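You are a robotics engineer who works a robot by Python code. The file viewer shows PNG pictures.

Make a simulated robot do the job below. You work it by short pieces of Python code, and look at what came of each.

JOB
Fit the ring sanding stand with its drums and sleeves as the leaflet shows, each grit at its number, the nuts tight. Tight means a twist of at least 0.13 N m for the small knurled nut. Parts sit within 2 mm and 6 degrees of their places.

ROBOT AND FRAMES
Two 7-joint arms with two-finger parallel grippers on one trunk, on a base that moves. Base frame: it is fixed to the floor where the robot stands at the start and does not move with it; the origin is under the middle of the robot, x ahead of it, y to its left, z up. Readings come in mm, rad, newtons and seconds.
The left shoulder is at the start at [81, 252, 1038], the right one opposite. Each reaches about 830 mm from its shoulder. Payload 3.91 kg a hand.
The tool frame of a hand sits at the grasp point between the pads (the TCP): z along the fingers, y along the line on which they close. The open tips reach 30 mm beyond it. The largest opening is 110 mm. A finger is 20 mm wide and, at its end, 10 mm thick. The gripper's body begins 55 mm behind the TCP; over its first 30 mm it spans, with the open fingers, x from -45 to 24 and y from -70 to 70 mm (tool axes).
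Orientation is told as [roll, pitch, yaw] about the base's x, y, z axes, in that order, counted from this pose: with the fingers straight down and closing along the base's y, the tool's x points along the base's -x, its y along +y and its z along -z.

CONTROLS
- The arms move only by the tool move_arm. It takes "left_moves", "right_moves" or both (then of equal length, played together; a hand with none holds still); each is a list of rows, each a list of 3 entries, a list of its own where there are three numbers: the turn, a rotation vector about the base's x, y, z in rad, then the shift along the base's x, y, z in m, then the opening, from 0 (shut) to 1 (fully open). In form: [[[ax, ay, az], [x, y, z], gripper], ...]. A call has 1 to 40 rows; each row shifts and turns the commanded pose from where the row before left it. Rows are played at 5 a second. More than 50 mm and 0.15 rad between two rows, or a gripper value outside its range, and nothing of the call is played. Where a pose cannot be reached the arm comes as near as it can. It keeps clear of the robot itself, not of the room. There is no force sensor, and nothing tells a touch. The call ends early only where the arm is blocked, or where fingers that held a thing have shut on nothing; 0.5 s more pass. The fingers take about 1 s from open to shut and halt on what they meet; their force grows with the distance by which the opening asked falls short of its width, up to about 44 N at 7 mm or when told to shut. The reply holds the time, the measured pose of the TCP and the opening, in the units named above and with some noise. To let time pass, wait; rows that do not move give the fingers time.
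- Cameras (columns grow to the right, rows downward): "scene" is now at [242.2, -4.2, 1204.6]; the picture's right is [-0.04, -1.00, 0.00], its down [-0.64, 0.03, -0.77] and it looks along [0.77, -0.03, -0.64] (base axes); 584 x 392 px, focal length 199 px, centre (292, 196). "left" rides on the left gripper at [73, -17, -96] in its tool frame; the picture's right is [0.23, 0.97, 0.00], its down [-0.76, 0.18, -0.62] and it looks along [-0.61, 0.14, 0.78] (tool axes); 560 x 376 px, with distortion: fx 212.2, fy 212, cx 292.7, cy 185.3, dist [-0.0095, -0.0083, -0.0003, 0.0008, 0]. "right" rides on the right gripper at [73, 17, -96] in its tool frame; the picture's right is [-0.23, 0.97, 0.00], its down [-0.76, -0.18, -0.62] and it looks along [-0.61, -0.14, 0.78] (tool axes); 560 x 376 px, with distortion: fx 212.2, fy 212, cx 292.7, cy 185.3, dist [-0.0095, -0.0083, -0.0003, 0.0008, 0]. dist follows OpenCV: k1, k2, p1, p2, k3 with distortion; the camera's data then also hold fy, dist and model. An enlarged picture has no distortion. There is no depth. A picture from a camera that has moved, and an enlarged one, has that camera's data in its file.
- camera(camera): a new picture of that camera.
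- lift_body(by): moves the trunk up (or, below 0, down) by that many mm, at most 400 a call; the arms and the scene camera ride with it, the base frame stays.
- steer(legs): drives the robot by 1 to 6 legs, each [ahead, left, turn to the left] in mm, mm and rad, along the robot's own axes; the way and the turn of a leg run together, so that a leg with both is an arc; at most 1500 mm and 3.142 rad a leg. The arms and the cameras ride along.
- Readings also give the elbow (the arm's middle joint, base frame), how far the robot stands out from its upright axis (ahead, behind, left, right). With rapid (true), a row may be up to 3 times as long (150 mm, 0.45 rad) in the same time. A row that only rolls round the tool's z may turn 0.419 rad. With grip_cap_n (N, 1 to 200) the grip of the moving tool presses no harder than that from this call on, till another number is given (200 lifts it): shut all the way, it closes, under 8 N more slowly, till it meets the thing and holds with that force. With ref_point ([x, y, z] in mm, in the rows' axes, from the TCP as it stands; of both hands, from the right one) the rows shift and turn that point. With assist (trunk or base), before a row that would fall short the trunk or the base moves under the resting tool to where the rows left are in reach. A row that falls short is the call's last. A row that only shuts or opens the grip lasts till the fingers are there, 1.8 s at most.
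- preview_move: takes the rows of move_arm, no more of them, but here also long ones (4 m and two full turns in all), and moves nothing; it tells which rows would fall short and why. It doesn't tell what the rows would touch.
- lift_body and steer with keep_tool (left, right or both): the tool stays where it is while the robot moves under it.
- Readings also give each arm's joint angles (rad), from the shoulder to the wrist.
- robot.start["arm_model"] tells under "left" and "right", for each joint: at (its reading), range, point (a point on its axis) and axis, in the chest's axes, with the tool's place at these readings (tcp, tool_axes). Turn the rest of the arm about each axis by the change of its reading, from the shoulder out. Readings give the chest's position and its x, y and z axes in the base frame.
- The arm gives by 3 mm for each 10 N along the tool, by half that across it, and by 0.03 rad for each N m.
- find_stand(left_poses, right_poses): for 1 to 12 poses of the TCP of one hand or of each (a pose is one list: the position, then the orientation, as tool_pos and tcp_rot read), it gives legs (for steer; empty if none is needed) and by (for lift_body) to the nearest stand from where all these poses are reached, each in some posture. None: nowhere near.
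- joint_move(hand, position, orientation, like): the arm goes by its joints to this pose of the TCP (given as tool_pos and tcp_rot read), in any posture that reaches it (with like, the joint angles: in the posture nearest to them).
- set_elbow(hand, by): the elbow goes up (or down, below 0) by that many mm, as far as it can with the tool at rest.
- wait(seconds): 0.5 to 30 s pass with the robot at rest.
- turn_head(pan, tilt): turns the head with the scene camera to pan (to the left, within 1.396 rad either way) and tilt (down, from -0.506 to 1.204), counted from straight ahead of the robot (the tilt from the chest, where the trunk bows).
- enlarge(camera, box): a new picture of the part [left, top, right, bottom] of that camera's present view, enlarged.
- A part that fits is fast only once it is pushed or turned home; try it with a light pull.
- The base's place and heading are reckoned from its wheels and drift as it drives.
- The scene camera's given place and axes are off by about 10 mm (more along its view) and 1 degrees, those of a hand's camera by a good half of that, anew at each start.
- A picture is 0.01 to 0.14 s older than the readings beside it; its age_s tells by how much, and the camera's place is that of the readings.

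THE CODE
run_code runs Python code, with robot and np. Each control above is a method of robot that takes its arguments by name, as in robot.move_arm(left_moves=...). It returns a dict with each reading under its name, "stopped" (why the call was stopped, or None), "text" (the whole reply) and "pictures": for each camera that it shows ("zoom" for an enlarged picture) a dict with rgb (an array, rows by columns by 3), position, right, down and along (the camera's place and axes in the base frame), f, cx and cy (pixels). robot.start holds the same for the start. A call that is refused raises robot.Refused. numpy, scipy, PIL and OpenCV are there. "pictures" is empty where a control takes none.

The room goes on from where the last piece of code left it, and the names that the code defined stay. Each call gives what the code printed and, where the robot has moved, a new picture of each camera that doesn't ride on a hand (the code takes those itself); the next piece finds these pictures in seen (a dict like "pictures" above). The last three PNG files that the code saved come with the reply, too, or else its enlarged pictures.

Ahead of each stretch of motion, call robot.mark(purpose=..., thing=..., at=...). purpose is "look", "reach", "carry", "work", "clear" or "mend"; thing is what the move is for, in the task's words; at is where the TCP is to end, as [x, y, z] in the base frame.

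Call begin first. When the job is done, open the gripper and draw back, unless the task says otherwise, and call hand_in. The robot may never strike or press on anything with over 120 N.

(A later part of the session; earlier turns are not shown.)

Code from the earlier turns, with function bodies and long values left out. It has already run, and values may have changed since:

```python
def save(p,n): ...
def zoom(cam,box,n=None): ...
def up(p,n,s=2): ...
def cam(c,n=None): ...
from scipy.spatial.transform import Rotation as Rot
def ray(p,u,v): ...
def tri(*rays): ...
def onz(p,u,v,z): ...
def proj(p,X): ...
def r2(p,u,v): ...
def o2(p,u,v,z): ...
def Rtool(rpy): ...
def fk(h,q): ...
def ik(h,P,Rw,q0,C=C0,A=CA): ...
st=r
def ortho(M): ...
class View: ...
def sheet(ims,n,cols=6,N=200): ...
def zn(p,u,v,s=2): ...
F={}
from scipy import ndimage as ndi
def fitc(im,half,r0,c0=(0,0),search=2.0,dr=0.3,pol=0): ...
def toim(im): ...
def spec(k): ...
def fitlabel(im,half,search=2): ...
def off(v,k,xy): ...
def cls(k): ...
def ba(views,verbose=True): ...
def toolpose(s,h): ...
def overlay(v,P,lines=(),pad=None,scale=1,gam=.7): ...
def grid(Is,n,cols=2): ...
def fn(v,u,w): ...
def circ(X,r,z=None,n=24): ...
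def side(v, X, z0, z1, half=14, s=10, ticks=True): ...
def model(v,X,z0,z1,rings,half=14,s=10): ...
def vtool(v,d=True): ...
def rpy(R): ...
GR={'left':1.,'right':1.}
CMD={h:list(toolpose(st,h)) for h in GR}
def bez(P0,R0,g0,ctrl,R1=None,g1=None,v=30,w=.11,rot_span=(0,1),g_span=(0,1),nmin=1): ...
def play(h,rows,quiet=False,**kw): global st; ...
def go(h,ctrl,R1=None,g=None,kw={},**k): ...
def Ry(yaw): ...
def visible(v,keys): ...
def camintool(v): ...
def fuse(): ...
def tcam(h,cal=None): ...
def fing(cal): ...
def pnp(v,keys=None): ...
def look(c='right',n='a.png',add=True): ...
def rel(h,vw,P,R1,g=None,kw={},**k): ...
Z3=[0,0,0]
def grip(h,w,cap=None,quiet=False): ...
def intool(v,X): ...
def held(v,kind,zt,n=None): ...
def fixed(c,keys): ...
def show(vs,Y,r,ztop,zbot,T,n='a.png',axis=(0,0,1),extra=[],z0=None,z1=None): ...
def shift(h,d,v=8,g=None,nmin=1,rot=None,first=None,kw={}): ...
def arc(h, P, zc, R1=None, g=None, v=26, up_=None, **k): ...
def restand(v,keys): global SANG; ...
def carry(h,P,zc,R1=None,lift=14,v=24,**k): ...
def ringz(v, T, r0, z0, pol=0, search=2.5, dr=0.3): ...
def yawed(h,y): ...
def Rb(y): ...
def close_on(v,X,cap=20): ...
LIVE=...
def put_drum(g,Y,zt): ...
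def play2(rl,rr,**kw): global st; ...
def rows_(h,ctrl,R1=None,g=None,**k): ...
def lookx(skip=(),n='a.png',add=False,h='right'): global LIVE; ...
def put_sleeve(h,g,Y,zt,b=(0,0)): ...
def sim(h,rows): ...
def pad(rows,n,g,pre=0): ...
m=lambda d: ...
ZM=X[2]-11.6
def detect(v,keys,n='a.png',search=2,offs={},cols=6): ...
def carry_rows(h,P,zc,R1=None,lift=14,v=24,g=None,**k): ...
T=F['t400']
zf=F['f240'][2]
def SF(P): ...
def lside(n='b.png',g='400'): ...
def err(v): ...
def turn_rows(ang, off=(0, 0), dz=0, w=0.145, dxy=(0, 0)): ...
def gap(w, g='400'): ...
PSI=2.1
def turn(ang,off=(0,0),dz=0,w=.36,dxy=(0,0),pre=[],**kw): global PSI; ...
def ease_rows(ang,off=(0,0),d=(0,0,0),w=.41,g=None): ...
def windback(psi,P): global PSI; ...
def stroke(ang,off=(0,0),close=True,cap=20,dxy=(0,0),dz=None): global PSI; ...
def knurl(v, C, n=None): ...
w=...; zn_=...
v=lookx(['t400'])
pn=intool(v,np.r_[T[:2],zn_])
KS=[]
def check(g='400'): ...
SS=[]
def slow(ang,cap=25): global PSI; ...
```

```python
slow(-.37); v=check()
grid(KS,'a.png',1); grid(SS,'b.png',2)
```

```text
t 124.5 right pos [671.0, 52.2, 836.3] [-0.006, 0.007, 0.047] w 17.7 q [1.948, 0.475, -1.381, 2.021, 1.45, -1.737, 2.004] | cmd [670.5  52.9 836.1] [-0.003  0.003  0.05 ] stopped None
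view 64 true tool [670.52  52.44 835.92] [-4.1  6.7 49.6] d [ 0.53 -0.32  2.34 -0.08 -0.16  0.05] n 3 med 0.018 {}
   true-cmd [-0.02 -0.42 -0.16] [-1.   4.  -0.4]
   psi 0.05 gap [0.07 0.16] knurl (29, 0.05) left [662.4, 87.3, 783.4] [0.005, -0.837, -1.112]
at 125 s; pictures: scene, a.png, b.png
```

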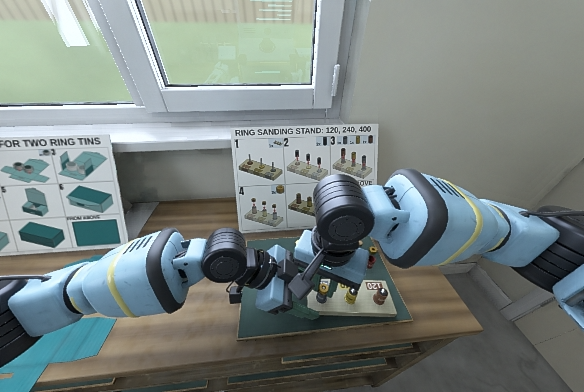

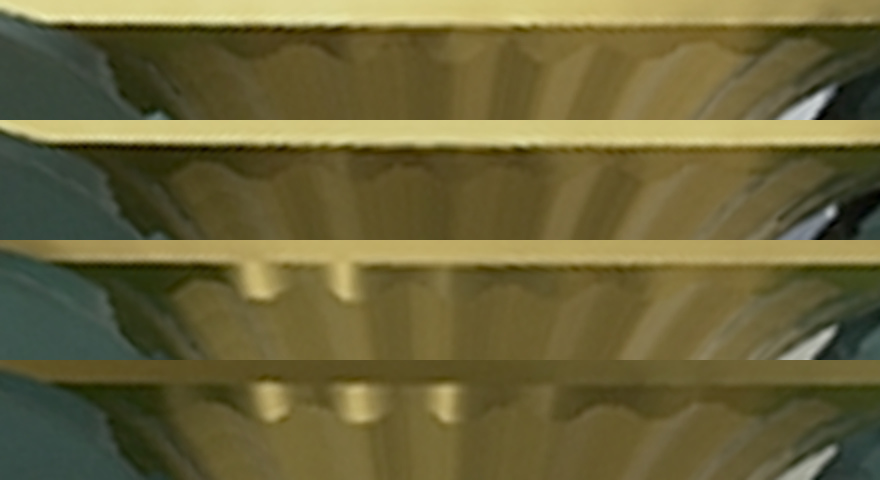

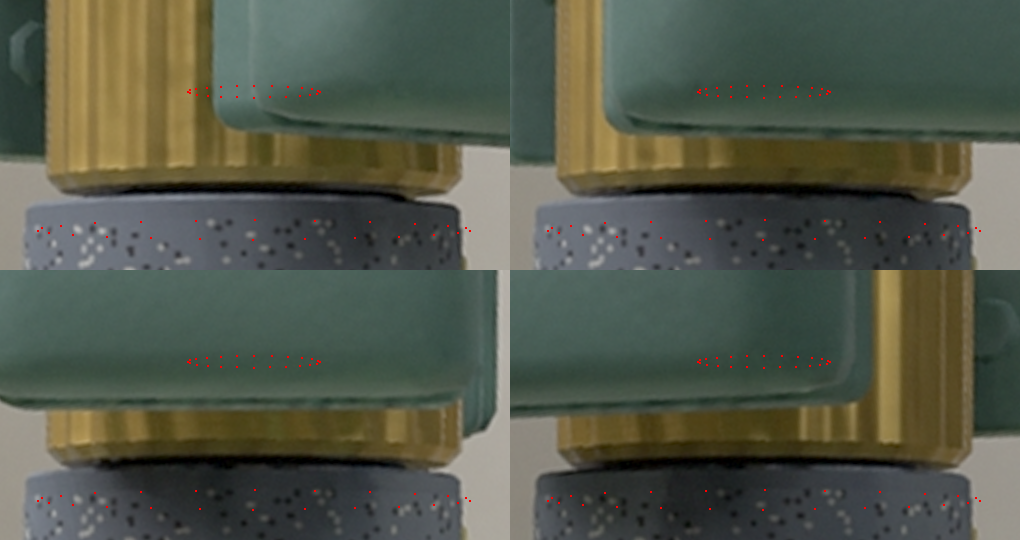

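```python
slow(-.37); v=check()
grid(KS,'a.png',1); grid(SS,'b.png',2)
```

```text
t 125.6 right pos [671.1, 52.1, 836.3] [-0.003, 0.004, -0.323] w 17.4 q [1.944, 0.475, -1.374, 2.026, 1.445, -1.74, 2.374] | cmd [670.5  52.9 836. ] [-0.003  0.003 -0.32 ] stopped None
view 65 true tool [670.48  52.44 836.14] [  -1.8    4.6 -322.7] d [-0.5   0.82 -0.05 -0.32 -0.28 -0.02] n 2 med 0.012 {}
   true-cmd [-0.06 -0.45  0.11] [ 2.   1.3 -2.7]
   psi -0.32 gap [-0.06  0.12] knurl (28, 0.06) left [662.5, 87.4, 783.3] [0.003, -0.839, -1.115]
at 126 s; pictures: scene, a.png, b.png
```

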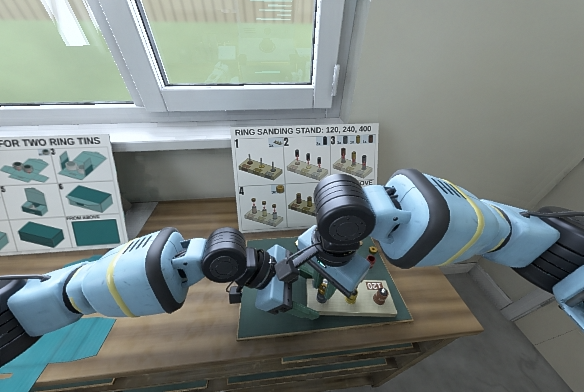

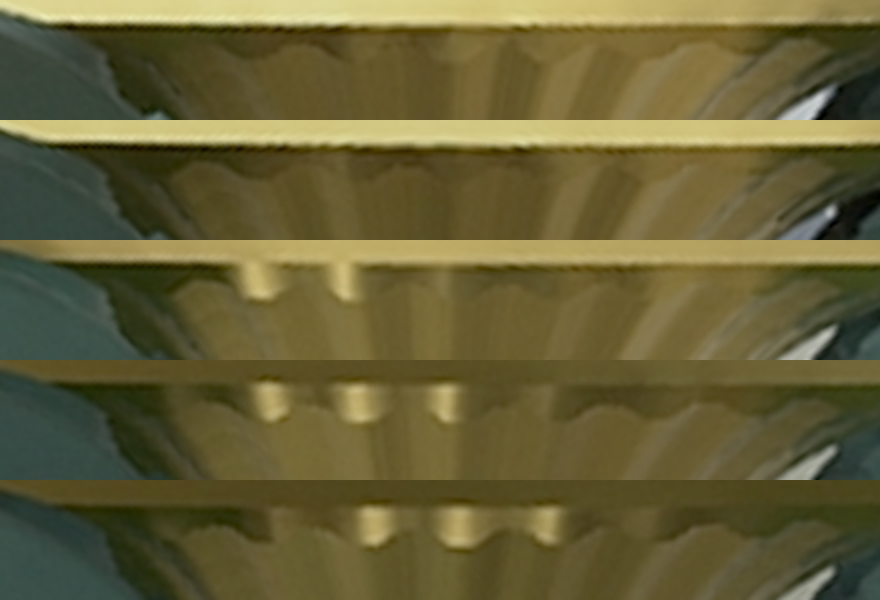

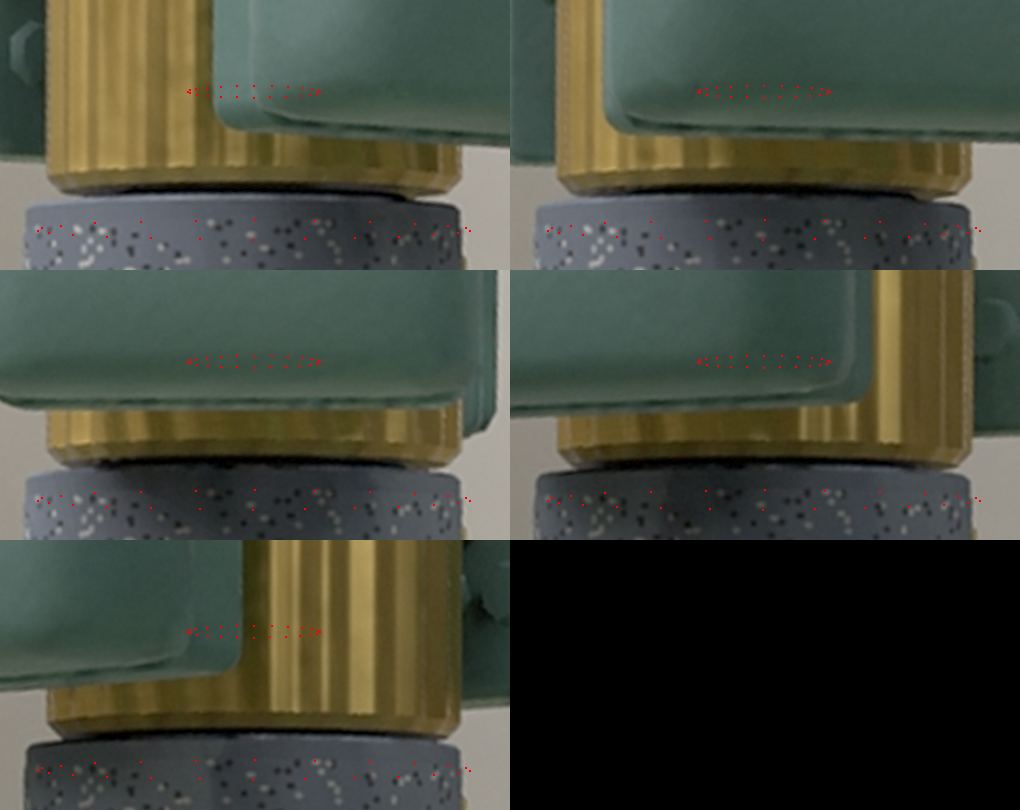

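```python
windback(2.6,[T[0],T[1]+.7,836.8]); zn_=815.9
v=lookx(); err(v); pn=intool(v,np.r_[T[:2],zn_]); print(pn); KS=[];SS=[]
grip('right',0,30); v=check()
slow(-.33,30); v=check()
grid(KS,'a.png',1); grid(SS,'b.png',2)
```

```text
t 128.5 right pos [670.2, 51.0, 836.2] [-0.003, 0.001, 2.603] w 28.6 q [2.033, 0.485, -1.468, 2.03, 1.489, -1.658, -0.538] | cmd [670.5  52.9 836.8] [-0.003  0.003  2.6  ] stopped None
view 66 true tool [670.06  51.98 836.78] [  -3.    -1.9 2601.8] d [ 2.84  1.02 -0.97 -0.1   0.7   0.59] n 5 med 0.063 {'t240': 0.48}
   true-cmd [-0.48 -0.88 -0.02] [2.1 4.1 1.8]
[ 0.362 -0.342 20.877]
t 129.5 right pos [670.2, 51.1, 836.1] [-0.003, -0.001, 2.603] w 17.6 q [2.032, 0.485, -1.468, 2.03, 1.489, -1.658, -0.538] | cmd [670.5  52.9 836.8] [-0.003  0.003  2.6  ] stopped None
view 67 true tool [670.16  52.11 836.67] [  -2.9   -2.4 2601.6] d [ 2.38  0.62 -1.1  -0.1   0.76  0.63] n 5 med 0.026 {}
   true-cmd [-0.38 -0.75 -0.13] [2.2 4.5 1.6]
   psi 2.6 gap [0.03 0.12] knurl (25, 0.117) left [662.4, 87.3, 783.3] [0.002, -0.839, -1.113]
t 130.6 right pos [670.3, 51.1, 836.1] [-0.001, -0.001, 2.272] w 17.6 q [2.018, 0.487, -1.452, 2.032, 1.48, -1.67, -0.209] | cmd [670.6  53.  836.8] [-0.003  0.003  2.27 ] stopped None
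view 68 true tool [670.2   52.2  836.73] [  -3.2   -3.8 2274. ] d [ 3.3  -0.22  2.07  0.41  1.15 -0.04] n 5 med 0.033 {}
   true-cmd [-0.42 -0.75 -0.02] [4.9 4.2 4. ]
   psi 2.27 gap [0.07 0.07] knurl (23, 0.126) left [662.3, 87.3, 783.3] [0.002, -0.839, -1.113]
at 131 s; pictures: scene, a.png, b.png
```

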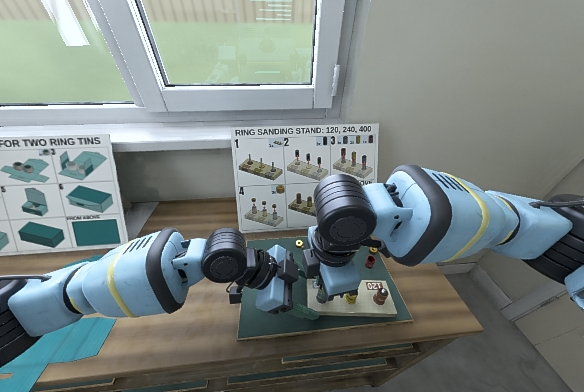

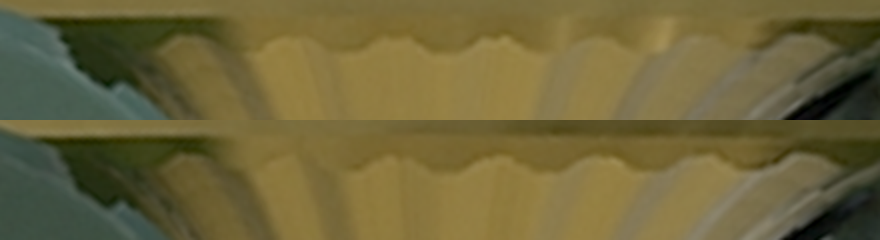

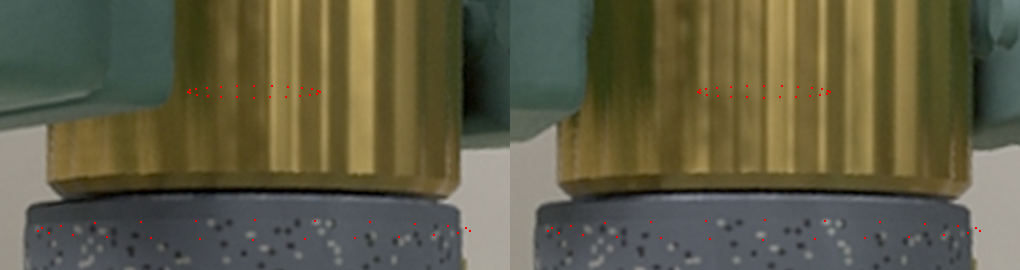

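```python
slow(-.18,30); v=check()
slow(-.2,30); v=check()
grid(KS,'a.png',1); grid(SS,'b.png',2)
```

```text
t 131.4 right pos [670.4, 51.2, 836.1] [-0.001, 0.001, 2.095] w 17.7 q [2.011, 0.482, -1.445, 2.03, 1.477, -1.681, -0.031] | cmd [670.7  53.  836.7] [-0.003  0.003  2.09 ] stopped None
view 69 true tool [670.2   52.31 836.77] [  -3.4   -0.5 2095.5] d [ 2.15 -0.44  1.5   0.59  0.83  0.26] n 5 med 0.05 {}
   true-cmd [-0.47 -0.68  0.04] [2.8 1.5 5.5]
   psi 2.09 gap [0.16 0.07] knurl (22, -0.112) left [662.3, 87.3, 783.3] [0.002, -0.839, -1.113]
t 132.3 right pos [670.6, 50.6, 836.1] [-0.004, 0.0, 1.891] w 17.2 q [2.014, 0.483, -1.447, 2.032, 1.477, -1.679, 0.175] | cmd [670.7  53.  836.7] [-0.003  0.003  1.89 ] stopped None
view 70 true tool [670.45  51.79 836.75] [  -4.5   -0.8 1891. ] d [ 1.74 -0.27 -0.04  0.33  0.8   0.17] n 4 med 0.034 {}
   true-cmd [-0.29 -1.23  0.06] [ 3.7 -0.   1. ]
   psi 1.89 gap [0.16 0.07] knurl (24, 0.054) left [662.3, 87.3, 783.3] [0.004, -0.839, -1.113]
at 132 s; pictures: scene, a.png, b.png
```

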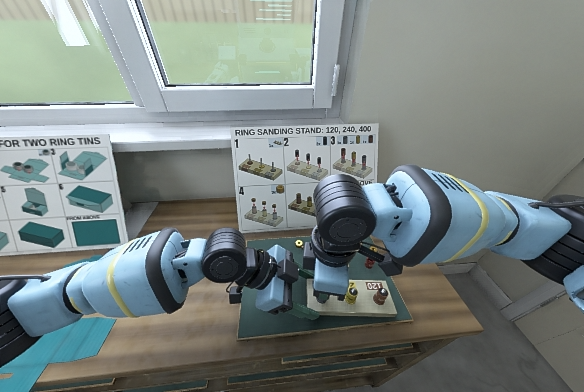

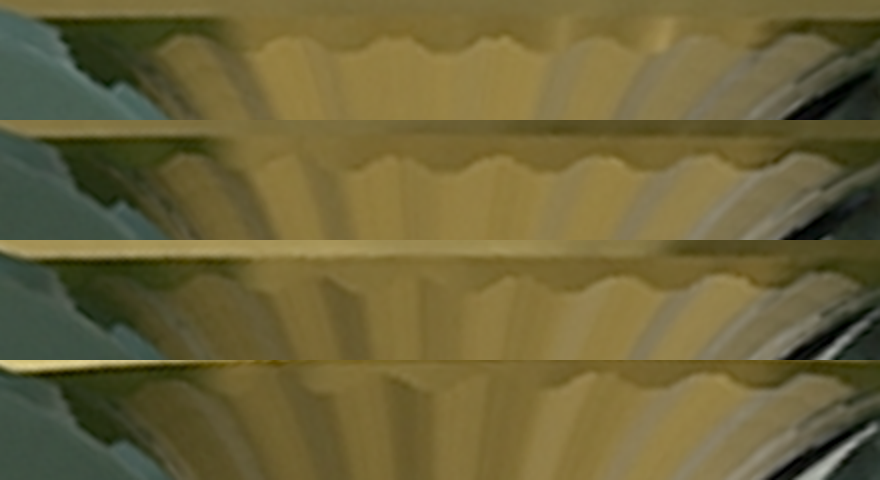

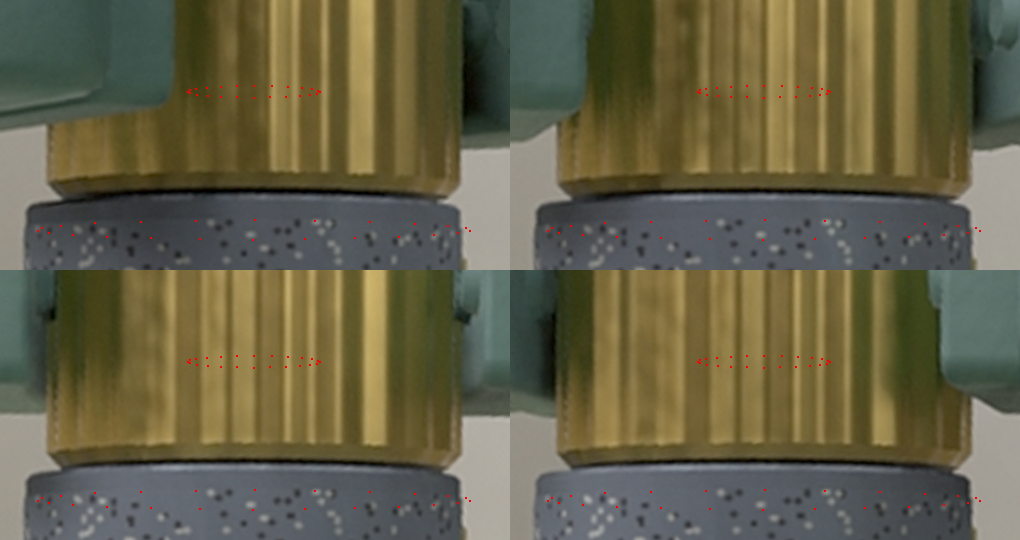

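```python
KS=KS[-1:];SS=SS[-1:]
grip('right',0,200)
slow(-.18,200); v=check()
slow(-.18,200); v=check()
grid(KS,'a.png',1); grid(SS,'b.png',2)
```

```text
t 132.8 right pos [670.5, 50.6, 836.1] [-0.006, 0.0, 1.89] w 17.4 q [2.014, 0.485, -1.447, 2.033, 1.475, -1.679, 0.176] | cmd [670.7  53.  836.7] [-0.003  0.003  1.89 ] stopped None
t 133.7 right pos [670.5, 50.7, 836.1] [-0.004, 0.002, 1.714] w 17.4 q [2.005, 0.482, -1.438, 2.03, 1.473, -1.688, 0.349] | cmd [670.8  53.  836.7] [-0.003  0.003  1.71 ] stopped None
view 71 true tool [670.37  51.73 836.85] [  -3.    -0.7 1715.7] d [ 2.31 -0.2   2.17  0.73  0.93 -0.17] n 5 med 0.034 {}
   true-cmd [-0.43 -1.3   0.18] [3.2 0.8 5.7]
   psi 1.71 gap [0.16 0.07] knurl (23, -0.103) left [662.3, 87.3, 783.3] [0.002, -0.839, -1.113]
t 134.5 right pos [670.5, 50.6, 836.0] [-0.004, 0.0, 1.537] w 17.4 q [1.997, 0.482, -1.428, 2.028, 1.471, -1.696, 0.524] | cmd [670.9  53.  836.6] [-0.003  0.003  1.53 ] stopped None
view 72 true tool [670.34  51.68 836.72] [  -1.8    0.6 1539.1] d [ 0.43  0.54  1.76 -0.11  0.84  0.68] n 6 med 0.047 {}
   true-cmd [-0.52 -1.36  0.08] [2.1 1.5 9.1]
   psi 1.53 gap [0.16 0.07] knurl (25, -0.053) left [662.3, 87.3, 783.3] [0.002, -0.839, -1.113]
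at 134 s; pictures: scene, a.png, b.png
```

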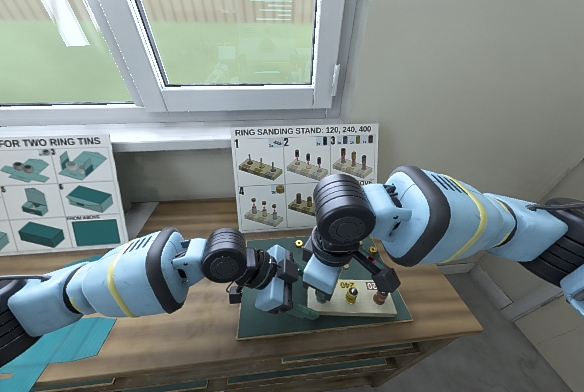

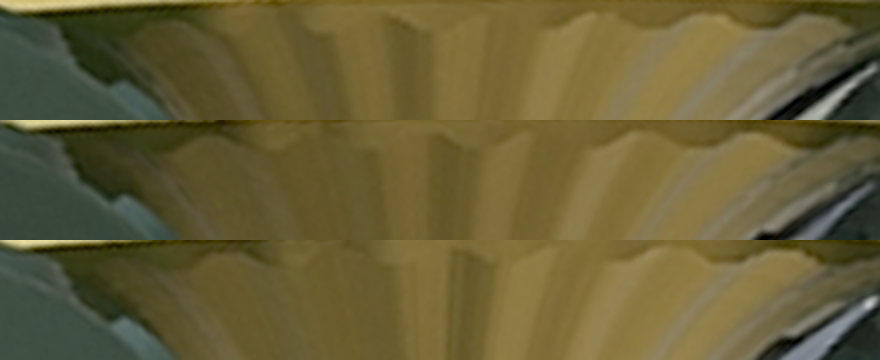

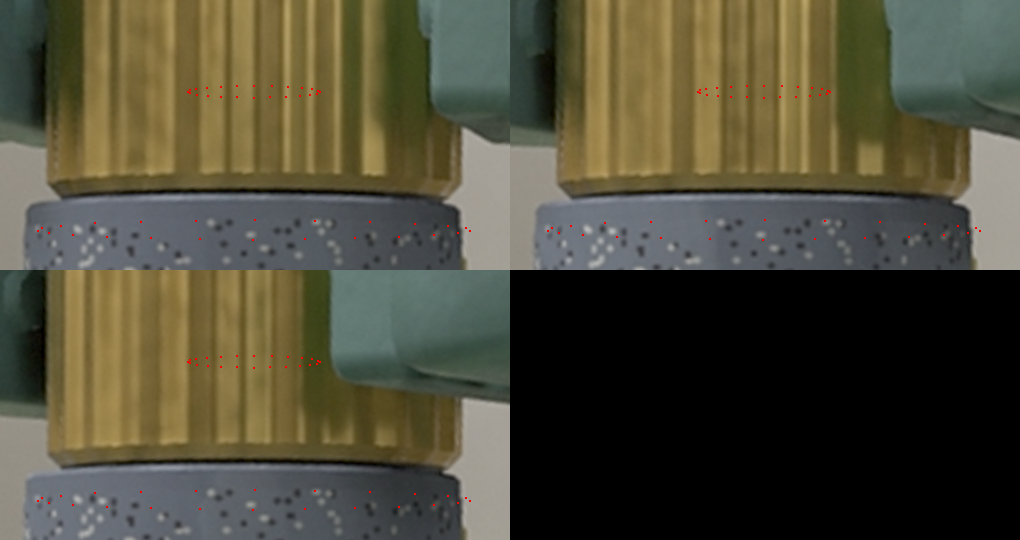

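```python
robot.mark(purpose='clear',thing='knurled nut',at=[T[0],T[1],862])
grip('right',31); v=lookx(n=None); err(v); w,_=lside('c.png')
X=F['nutC']; P=np.array([X[0],X[1],ZM+33])
rr=carry_rows('right',P+[0,.6,0],864,Rb(.68),lift=12,v=22)
pv=robot.preview_move(right_moves=rr)['text']; print(pv); 
t=CMD['right'][1]+np.cumsum([r_[1] for r_ in rr],0)*1000; print(t.round(1))
if pv=='every row is in reach':
    robot.mark(purpose='reach',thing='knurled nut',at=P.tolist())
    play('right',rr); v=lookx(); print(intool(v,X)); up(v.full,'b.png')
```

```text
t 135.0 right pos [670.6, 50.6, 836.0] [-0.002, 0.003, 1.529] w 31.3 q [1.997, 0.482, -1.428, 2.028, 1.471, -1.696, 0.532] | cmd [670.9  53.  836.6] [-0.003  0.003  1.53 ] stopped None
view 73 true tool [670.48  51.74 836.68] [  -1.9    0.7 1528.4] d [ 1.43 -0.44 -0.71  0.63  0.2   0.47] n 6 med 0.033 {}
   true-cmd [-0.38 -1.3   0.04] [ 2.   1.4 -1.6]
every row is in reach
[[670.9  53.  840.2]
 [670.9  53.  848.6]
 [676.6  50.7 860. ]
 [690.6  45.  863.8]
 [707.3  38.1 865.9]
 [727.1  30.  867.2]
 [749.8  20.7 867.7]
 [774.4  10.6 867.3]
 [799.6   0.3 865.3]
 [823.8  -9.6 860.5]
 [843.9 -17.8 849.6]
 [853.4 -21.8 831.2]
 [855.6 -22.7 813.1]
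 [856.1 -22.8 797.6]
 [856.1 -22.9 783.5]]
t 138.5 right pos [854.3, -25.0, 782.1] [0.006, -0.001, 0.683] w 31.3 q [1.927, 0.763, -1.436, 1.681, 1.407, -1.557, 0.754] | cmd [856.1 -22.9 783.5] [0.004 0.    0.68 ] stopped None
view 74 true tool [853.89 -24.72 782.44] [  7.1  -0.4 683.2] d [-0.39 -0.08 -0.02  0.14 -0.21 -0.13] n 2 med 0.023 {}
[-2.495 -0.555 20.2  ]
at 138 s; pictures: scene, c.png, a.png, b.png
```

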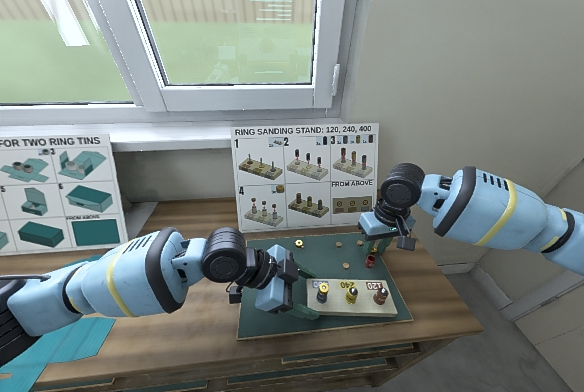

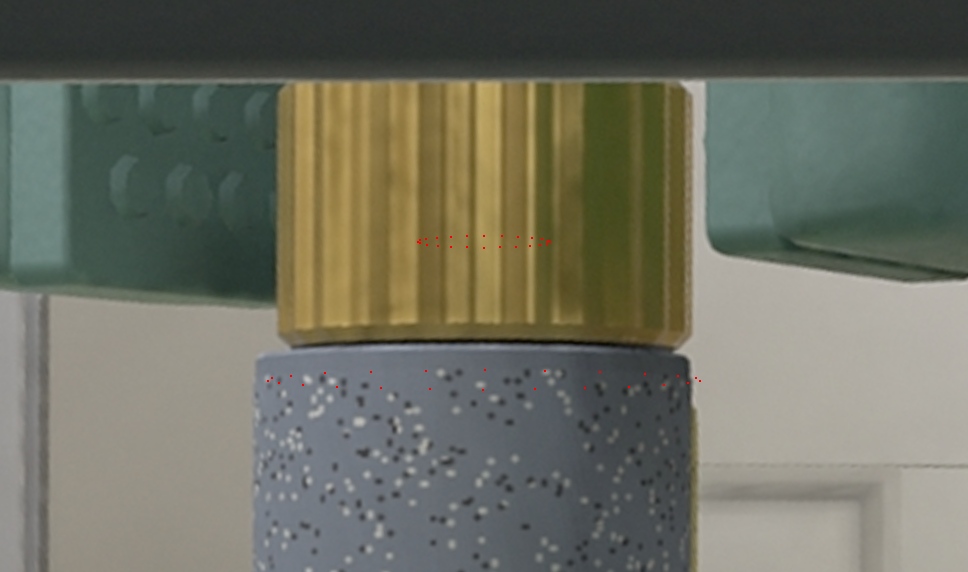

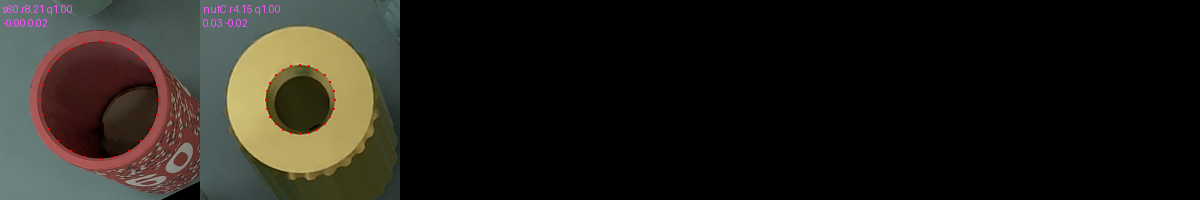

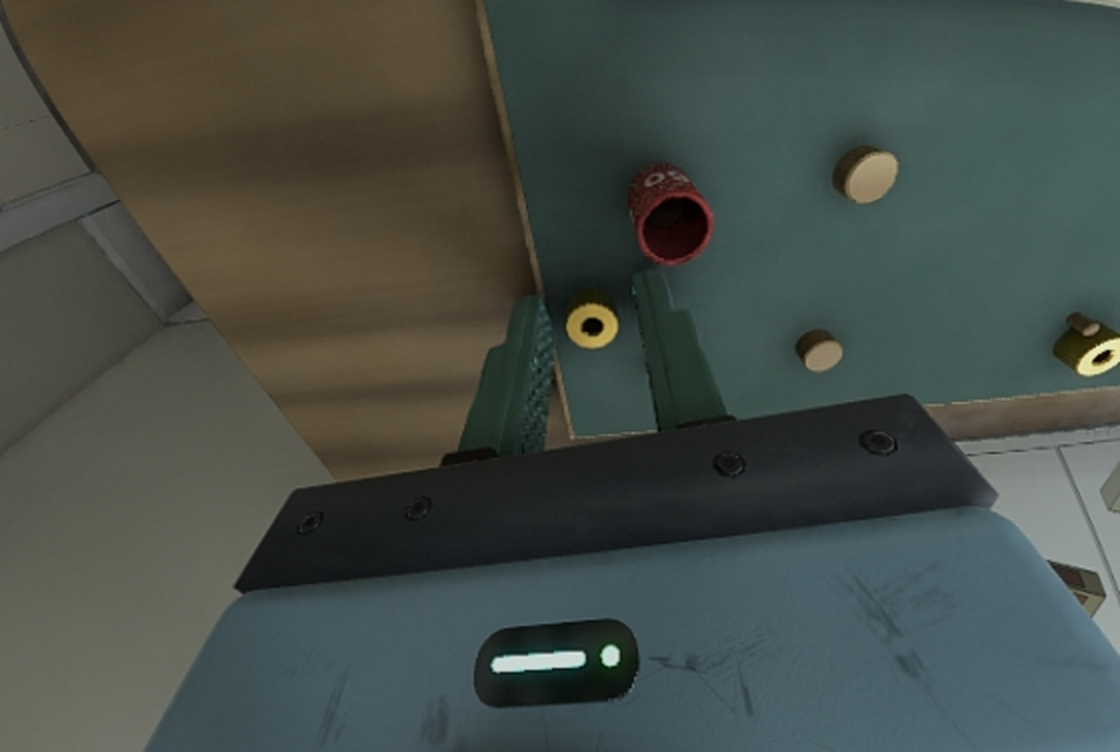

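```python
s=fixed('scene',['L240','L120','nutA','s60']); pnp(s,['nutA','s60']); print([i[0].replace('\n',' | ') for i in detect(s,['L240','L120','nutA','s60'],None,1)])
R,t=vtool(v); p=intool(v,X); d=R@[p[0],p[1],0]; d[2]=0
play('right',[[Z3,m(d*.6),25/110],[Z3,Z3,0]],grip_cap_n=20); LIVE.remove('nutC'); LIVE.remove('t400')
v=lookx(); detect(v,['nutA'],None,1.5); pnp(v); zt=intool(v,X)[2]; print(intool(v,X)); Y,_=held(v,'nu',zt,'b.png'); pn=intool(v,Y)
if st['right_gripper_width']>15:
    T=F['t120']; PSI=3.0
    P=np.r_[T[:2],T[2]+4+11.8]-Ry(PSI)@pn+[0,1.0,0]
    rr=carry_rows('right',P,874,Ry(PSI),lift=36,w=.112,rot_span=(0,.92))
    pv=robot.preview_move(right_moves=rr)['text']; print(len(rr),pv)
    if pv=='every row is in reach':
        robot.mark(purpose='carry',thing='knurled nut',at=[T[0],T[1],840])
        play('right',rr)
        v=lookx(['t120']); Y,_=held(v,'nu',zt); print(Y-T); err(v); up(v.full,'b.png')
        show([v,fixed('scene',[])],Y,9.3,Y[2]-.5,Y[2]-11.3,T,'c.png',extra=[circ(T,9.8,zf+29.5)])
```

```text
scene ['L240 35.94 17.75 | 0.31 -0.15', 'L120 35.86 17.87 | 0.30 -0.29', 'nutA r3.92 q0.78 | 0.29 0.10', 's60 r8.16 q0.78 | 0.30 -0.24']
view 75 true tool [ 473.62   20.37 1204.27] [-877.2   -0.  2058.1] d [-0.04  0.16  0.21  0.22  0.07 -0.33] n 2 med 0.075 {}
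['L240 35.91 17.77 | 0.14 0.00', 'L120 35.82 17.86 | 0.11 -0.08', 'nutA r3.92 q0.83 | -0.00 0.12', 's60 r8.15 q0.78 | 0.01 0.00']
t 139.7 right pos [855.8, -23.4, 782.3] [0.007, 0.0, 0.675] w 17.8 q [1.927, 0.759, -1.433, 1.669, 1.407, -1.559, 0.752] | cmd [857.5 -22.2 783.5] [0.004 0.    0.68 ] stopped None
view 75 true tool [856.45 -23.93 782.63] [  6.6   0.9 674.9] d [ 0.13 -0.83 -0.26  0.45  0.04  0.11] n 1 med 0.012 {}
view 75 true tool [856.36 -24.04 783.04] [  7.8   0.3 675.6] d [ 1.45 -0.59  0.49  0.41 -0.25  0.49] n 2 med 0.034 {}
[-0.164  0.462 20.807]
held nu_h r4.15 q1.00 in tool [-0.45 -0.23 20.81] base [856.75 -23.82 762.23]
25 every row is in reach
t 145.1 right pos [723.4, -57.1, 851.2] [0.0, 0.0, 2.997] w 17.8 q [2.0, 0.864, -1.379, 2.206, 1.531, -1.689, -1.138] | cmd [723.9 -54.4 851.7] [0. 0. 3.] stopped None
view 76 true tool [723.26 -56.41 851.16] [   0.2   -1.4 2997.9] d [ 0.62  1.23  0.71 -0.32  0.57 -0.28] n 4 med 0.033 {}
held nu_h r4.16 q0.90 in tool [-0.45 -0.24 20.81] base [722.81 -56.11 830.35]
[-0.701 -1.011 15.284]
   true-cmd [-0.67 -2.02 -0.51] [ 0.   1.4 -2.1]
scene []
at 145 s; pictures: scene, a.png, b.png, c.png
```

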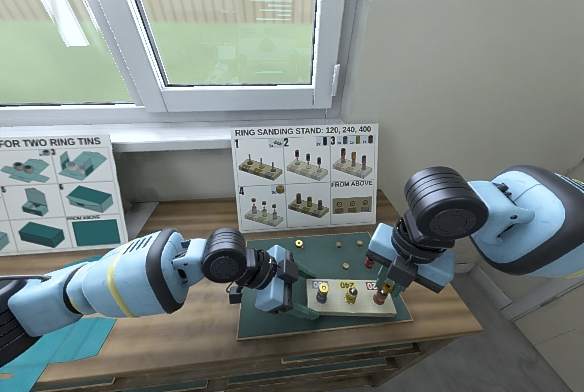

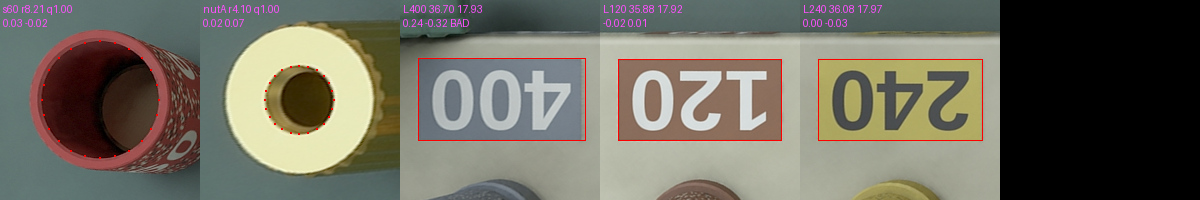

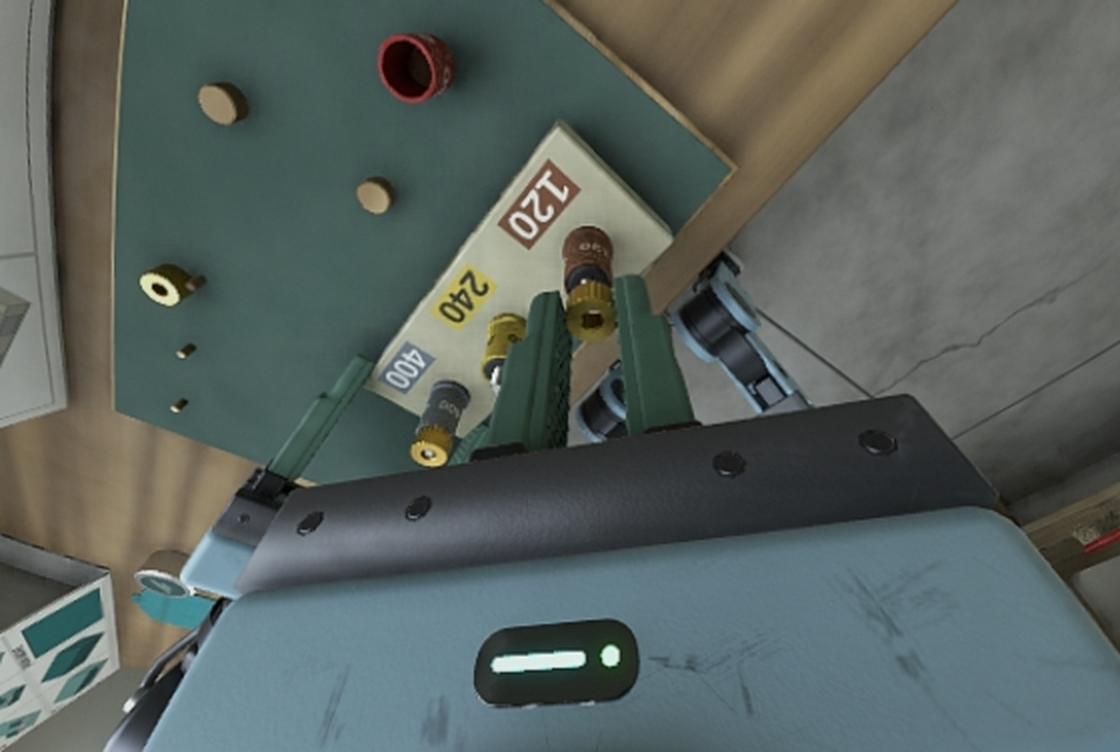

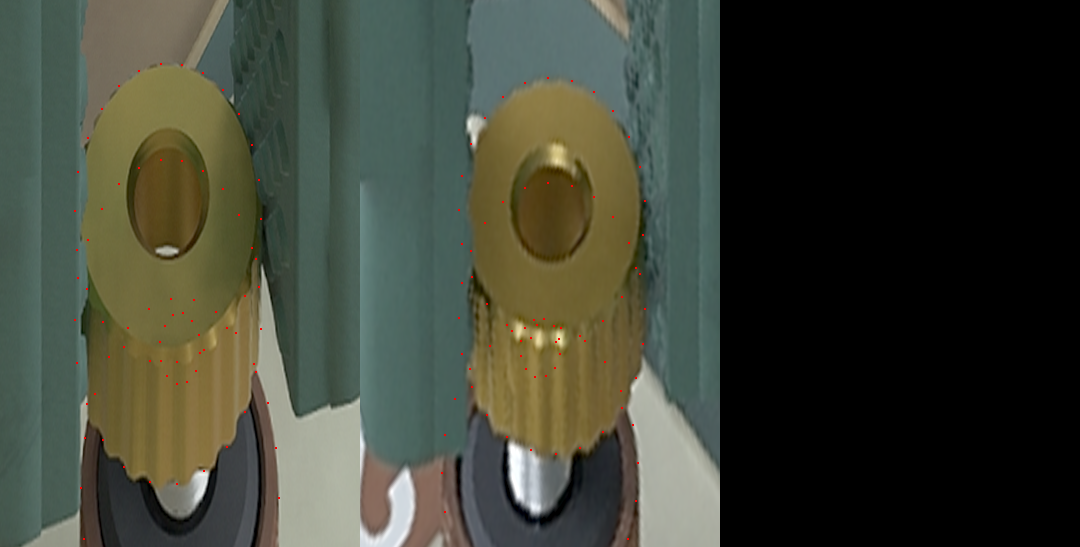

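```python
def set_nut(g,Y,b):
    T=F['t'+g]; d=T-Y
    shift('right',[d[0]*.7+b[0],d[1]*.7+b[1],d[2]+11.3],nmin=2)
    v=lookx(['t'+g]); Y,_=held(v,'nu',zt); print(Y-T); e,_=err(v)
    if np.linalg.norm((Y-T)[:2])>1.1: return False,Y,v
    d=T-Y; shift('right',[d[0]*.6,d[1]*.6,d[2]+5.0+e[2]-2.0],v=2.5,first=.3)
    v=lookx(['t'+g]); Y,_=held(v,'nu',zt); print(Y-T); err(v)
    show([v,fixed('scene',[])],Y,9.3,Y[2]-.5,Y[2]-11.3,T,'c.png',extra=[circ(T,9.8,zf+29.5)])
    return True,Y,v
ok,Y,v=set_nut('120',Y,(0,-.2)); print(ok)
```

```text
t 145.8 right pos [724.5, -55.9, 847.9] [0.0, 0.0, 2.997] w 17.8 q [1.993, 0.862, -1.384, 2.203, 1.52, -1.684, -1.141] | cmd [724.4 -53.9 847.7] [0. 0. 3.] stopped None
view 77 true tool [724.03 -55.95 847.23] [   0.8   -2.4 2997.4] d [ 0.27  2.14 -0.22 -0.61  0.7  -0.46] n 4 med 0.047 {}
held nu_h r4.16 q0.90 in tool [-0.46 -0.24 20.81] base [723.56 -55.66 826.43]
[ 0.044 -0.563 11.359]
   true-cmd [-0.38 -2.07 -0.46] [-0.5  2.5 -2.6]
t 146.8 right pos [724.2, -54.0, 841.3] [0.001, 0.007, 2.996] w 17.8 q [1.979, 0.859, -1.391, 2.204, 1.499, -1.677, -1.136] | cmd [724.4 -53.5 838.9] [0. 0. 3.] stopped None
view 78 true tool [723.57 -55.2  840.93] [   0.5    4.1 2995.9] d [ 0.31  1.83  0.81 -0.64 -0.31 -0.31] n 4 med 0.036 {}
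held nu_h r4.16 q0.89 in tool [-0.2  -0.16 20.81] base [723.48 -55.04 820.13]
[-0.036  0.055  5.06 ]
   true-cmd [-0.82 -1.66  2.06] [-1.1 -3.9 -4.1]
scene []
True
at 147 s; pictures: scene, a.png, c.png
```

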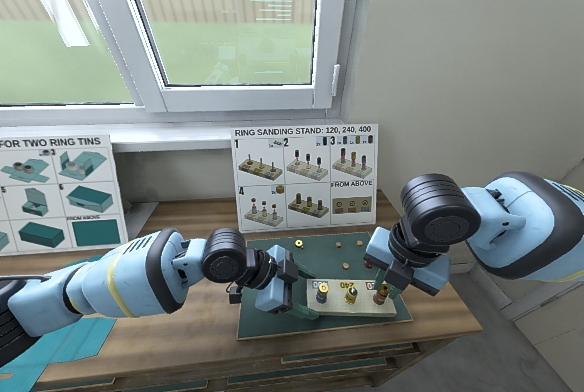

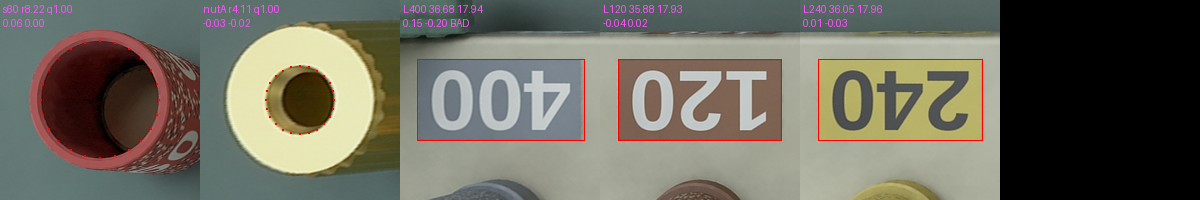

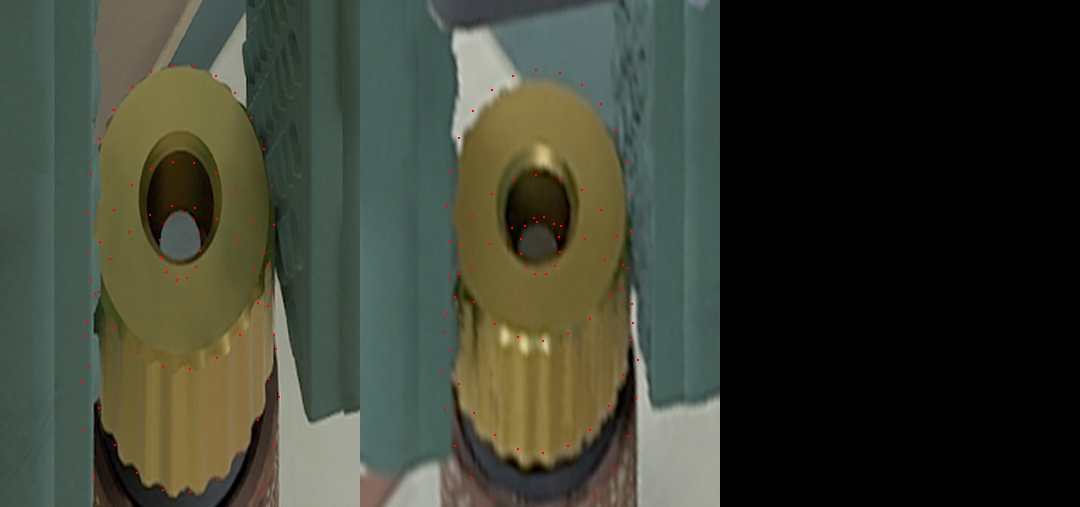

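```python
import io,contextlib
def nut_h(v,g,h):
    T=F['t'+g]
    with contextlib.redirect_stdout(io.StringIO()):
        z1,i1=ringz(v,T,4.15,T[2]+h,search=1.2,dr=.1); z2,i2=ringz(v,T,2.02,T[2],search=1.2,dr=.1)
    HS.extend([i1,i2]); print('   nut top over tip: by pose %.2f, against the tip %.2f (expected %.2f)'%(z1-T[2],z1-z2,h)); return z1-T[2]
HS=[]; H=5.06; TOT=0; nut_h(v,'120',H)
pn=intool(v,Y)
print(robot.preview_move(right_moves=[[[0,0,-3.95/8],[0,0,-.0004],.3]]*8+[[[0,0,5.65/10],Z3,.3]]*10)['text'])
robot.mark(purpose='work',thing='knurled nut',at=[T[0],T[1],837])
stroke(-3.95,pn[:2],close=False,dz=-.2); TOT+=3.95; H=5.06-TOT/2/np.pi
v=lookx(['t120']); err(v); nut_h(v,'120',H)
windback(4.65,[T[0]+.3,T[1]+1.2,T[2]+H+20.6])
v=lookx(['t120']); err(v); nut_h(v,'120',H); pn=intool(v,T+[0,0,H]); print(pn); sheet(HS,'b.png'); up(v.full,'c.png')
```

```text
nut top over tip: by pose 5.13, against the tip 4.82 (expected 5.06)
every row is in reach
t 149.4 right pos [723.8, -54.7, 840.2] [-0.005, -0.005, -0.951] w 17.6 q [1.918, 0.845, -1.318, 2.196, 1.485, -1.73, 2.806] | cmd [724.2 -53.1 838.7] [ 0.    0.   -0.95] stopped None
view 79 true tool [723.66 -54.83 839.94] [  -7.    -5.8 -948.7] d [-0.39  1.67  2.67 -0.58 -0.2  -0.36] n 3 med 0.021 {}
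   true-cmd [-0.56 -1.73  1.26] [-8.8  2.3  1.3]
   nut top over tip: by pose 4.48, against the tip 4.23 (expected 4.43)
t 153.3 right pos [724.3, -54.6, 840.7] [-0.003, -0.001, -1.628] w 27.8 q [2.004, 0.862, -1.414, 2.197, 1.517, -1.662, -2.8] | cmd [723.8 -53.9 840.1] [ 0.     0.    -1.633] stopped None
view 80 true tool [724.26 -54.87 840.37] [   -5.8    -1.1 -1628.9] d [-0.25  2.51 -1.   -0.7   0.02 -0.53] n 4 med 0.013 {}
   true-cmd [ 0.44 -0.98  0.27] [-0.7  5.8  4.3]
   nut top over tip: by pose 4.47, against the tip 4.27 (expected 4.43)
[-0.241 -0.606 20.873]
at 153 s; pictures: scene, a.png, b.png, c.png
```

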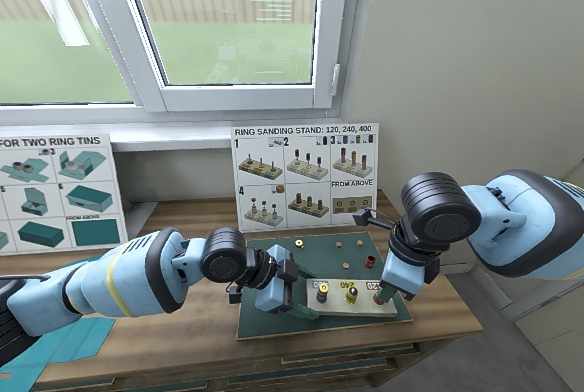

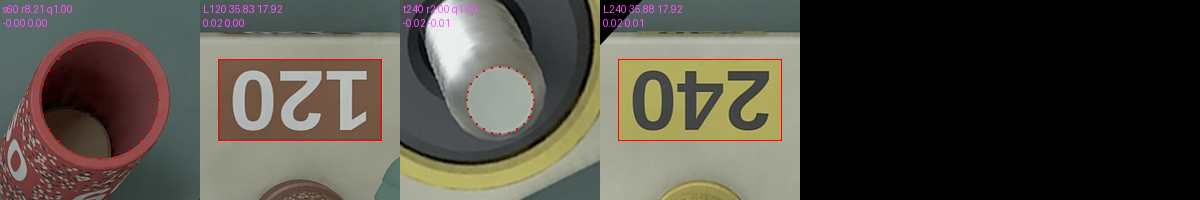

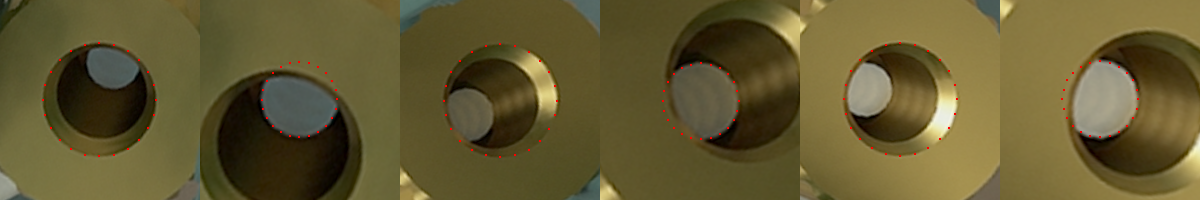

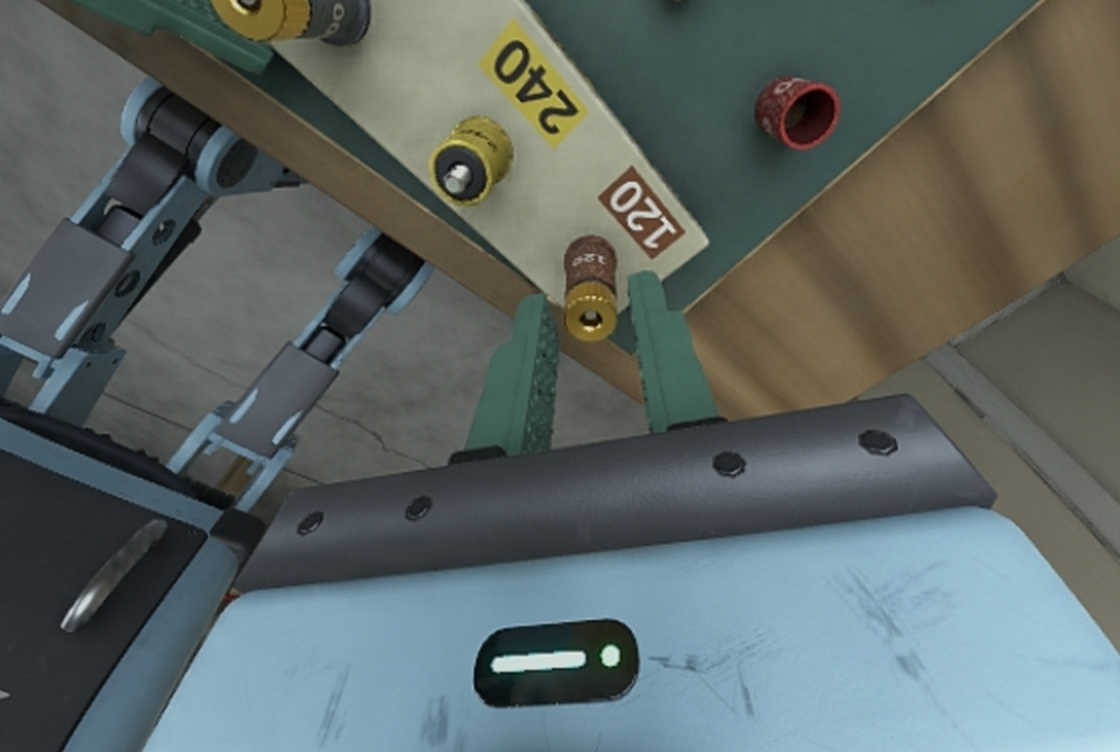

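```python
HS=[]
def rundown(g,hi,lo,n,bias):
    global TOT,H,pn,v
    T=F['t'+g]
    for i in range(n):
        stroke(lo-hi,(pn[0],0)); TOT+=hi-lo; H=5.06-TOT/2/np.pi
        if st['stopped']: return False
        windback(hi,[T[0]+bias[0],T[1]+bias[1],T[2]+H+20.6])
        v=lookx(['t'+g]); err(v); h=nut_h(v,g,H); pn=intool(v,T+[0,0,H]); print('  ',pn,st['left_tool_pos'],st['left_tcp_rot'])
        if st['stopped'] or abs(h-H)>.4 or np.linalg.norm(pn[:2])>1.5: return False
    return True
print(rundown('120',4.65,-.95,3,(.1,1.1)),TOT); sheet(HS,'b.png')
```

```text
t 157.5 right pos [723.7, -54.6, 839.9] [-0.003, -0.001, -0.954] w 17.7 q [1.911, 0.85, -1.311, 2.201, 1.484, -1.724, 2.808] | cmd [723.7 -53.9 839.2] [ 0.    0.   -0.95] stopped None
t 161.3 right pos [723.8, -55.1, 839.8] [-0.003, -0.001, -1.629] w 27.7 q [2.0, 0.864, -1.419, 2.201, 1.51, -1.656, -2.798] | cmd [723.6 -54.  839.2] [ 0.     0.    -1.633] stopped None
view 81 true tool [723.62 -55.21 839.41] [   -3.6    -1.5 -1629.1] d [-0.03  1.65 -0.12 -0.32 -0.26 -0.24] n 4 med 0.017 {}
   true-cmd [ 0.01 -1.22  0.2 ] [-1.3  3.7  4.1]
   nut top over tip: by pose 3.46, against the tip 3.42 (expected 3.54)
   [ 0.144 -0.042 20.799] [662.2, 87.3, 783.3] [0.002, -0.839, -1.113]
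t 165.6 right pos [724.5, -55.7, 838.6] [-0.003, 0.0, -0.952] w 17.5 q [1.918, 0.853, -1.323, 2.201, 1.484, -1.716, 2.805] | cmd [723.7 -54.  838.3] [ 0.    0.   -0.95] stopped None
t 169.4 right pos [722.9, -56.5, 838.1] [0.002, -0.002, -1.633] w 27.9 q [1.998, 0.864, -1.421, 2.204, 1.503, -1.658, -2.789] | cmd [723.6 -54.  838.3] [ 0.     0.    -1.633] stopped None
view 82 true tool [723.19 -55.69 838.28] [    1.5    -2.9 -1634.9] d [-0.82  0.73 -2.18 -0.22  0.03 -0.19] n 4 med 0.017 {}
   true-cmd [-0.42 -1.69 -0.04] [-3.  -1.3 -1.8]
   nut top over tip: by pose 2.64, against the tip 2.56 (expected 2.65)
   [ 0.674  0.253 20.557] [662.2, 87.3, 783.4] [0.002, -0.839, -1.113]
t 173.6 right pos [724.3, -55.2, 838.1] [-0.004, 0.0, -0.954] w 17.7 q [1.902, 0.852, -1.311, 2.199, 1.478, -1.724, 2.805] | cmd [724.  -53.9 837.4] [ 0.    0.   -0.95] stopped None
t 177.5 right pos [723.8, -54.9, 837.0] [-0.002, -0.002, -1.628] w 27.8 q [2.021, 0.864, -1.445, 2.199, 1.513, -1.641, -2.796] | cmd [723.6 -54.  837.4] [ 0.     0.    -1.633] stopped None
view 83 true tool [723.94 -54.74 837.31] [   -2.4    -2.3 -1628.6] d [ 0.55  0.88 -0.33 -0.4   0.08  0.06] n 4 med 0.01 {}
   true-cmd [ 0.33 -0.75 -0.12] [-2.1  2.5  4.5]
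   nut top over tip: by pose 1.70, against the tip 1.65 (expected 1.76)
   [-0.329 -0.358 20.484] [662.2, 87.3, 783.4] [0.002, -0.839, -1.113]
True 20.750000000000004
at 178 s; pictures: scene, a.png, b.png
```

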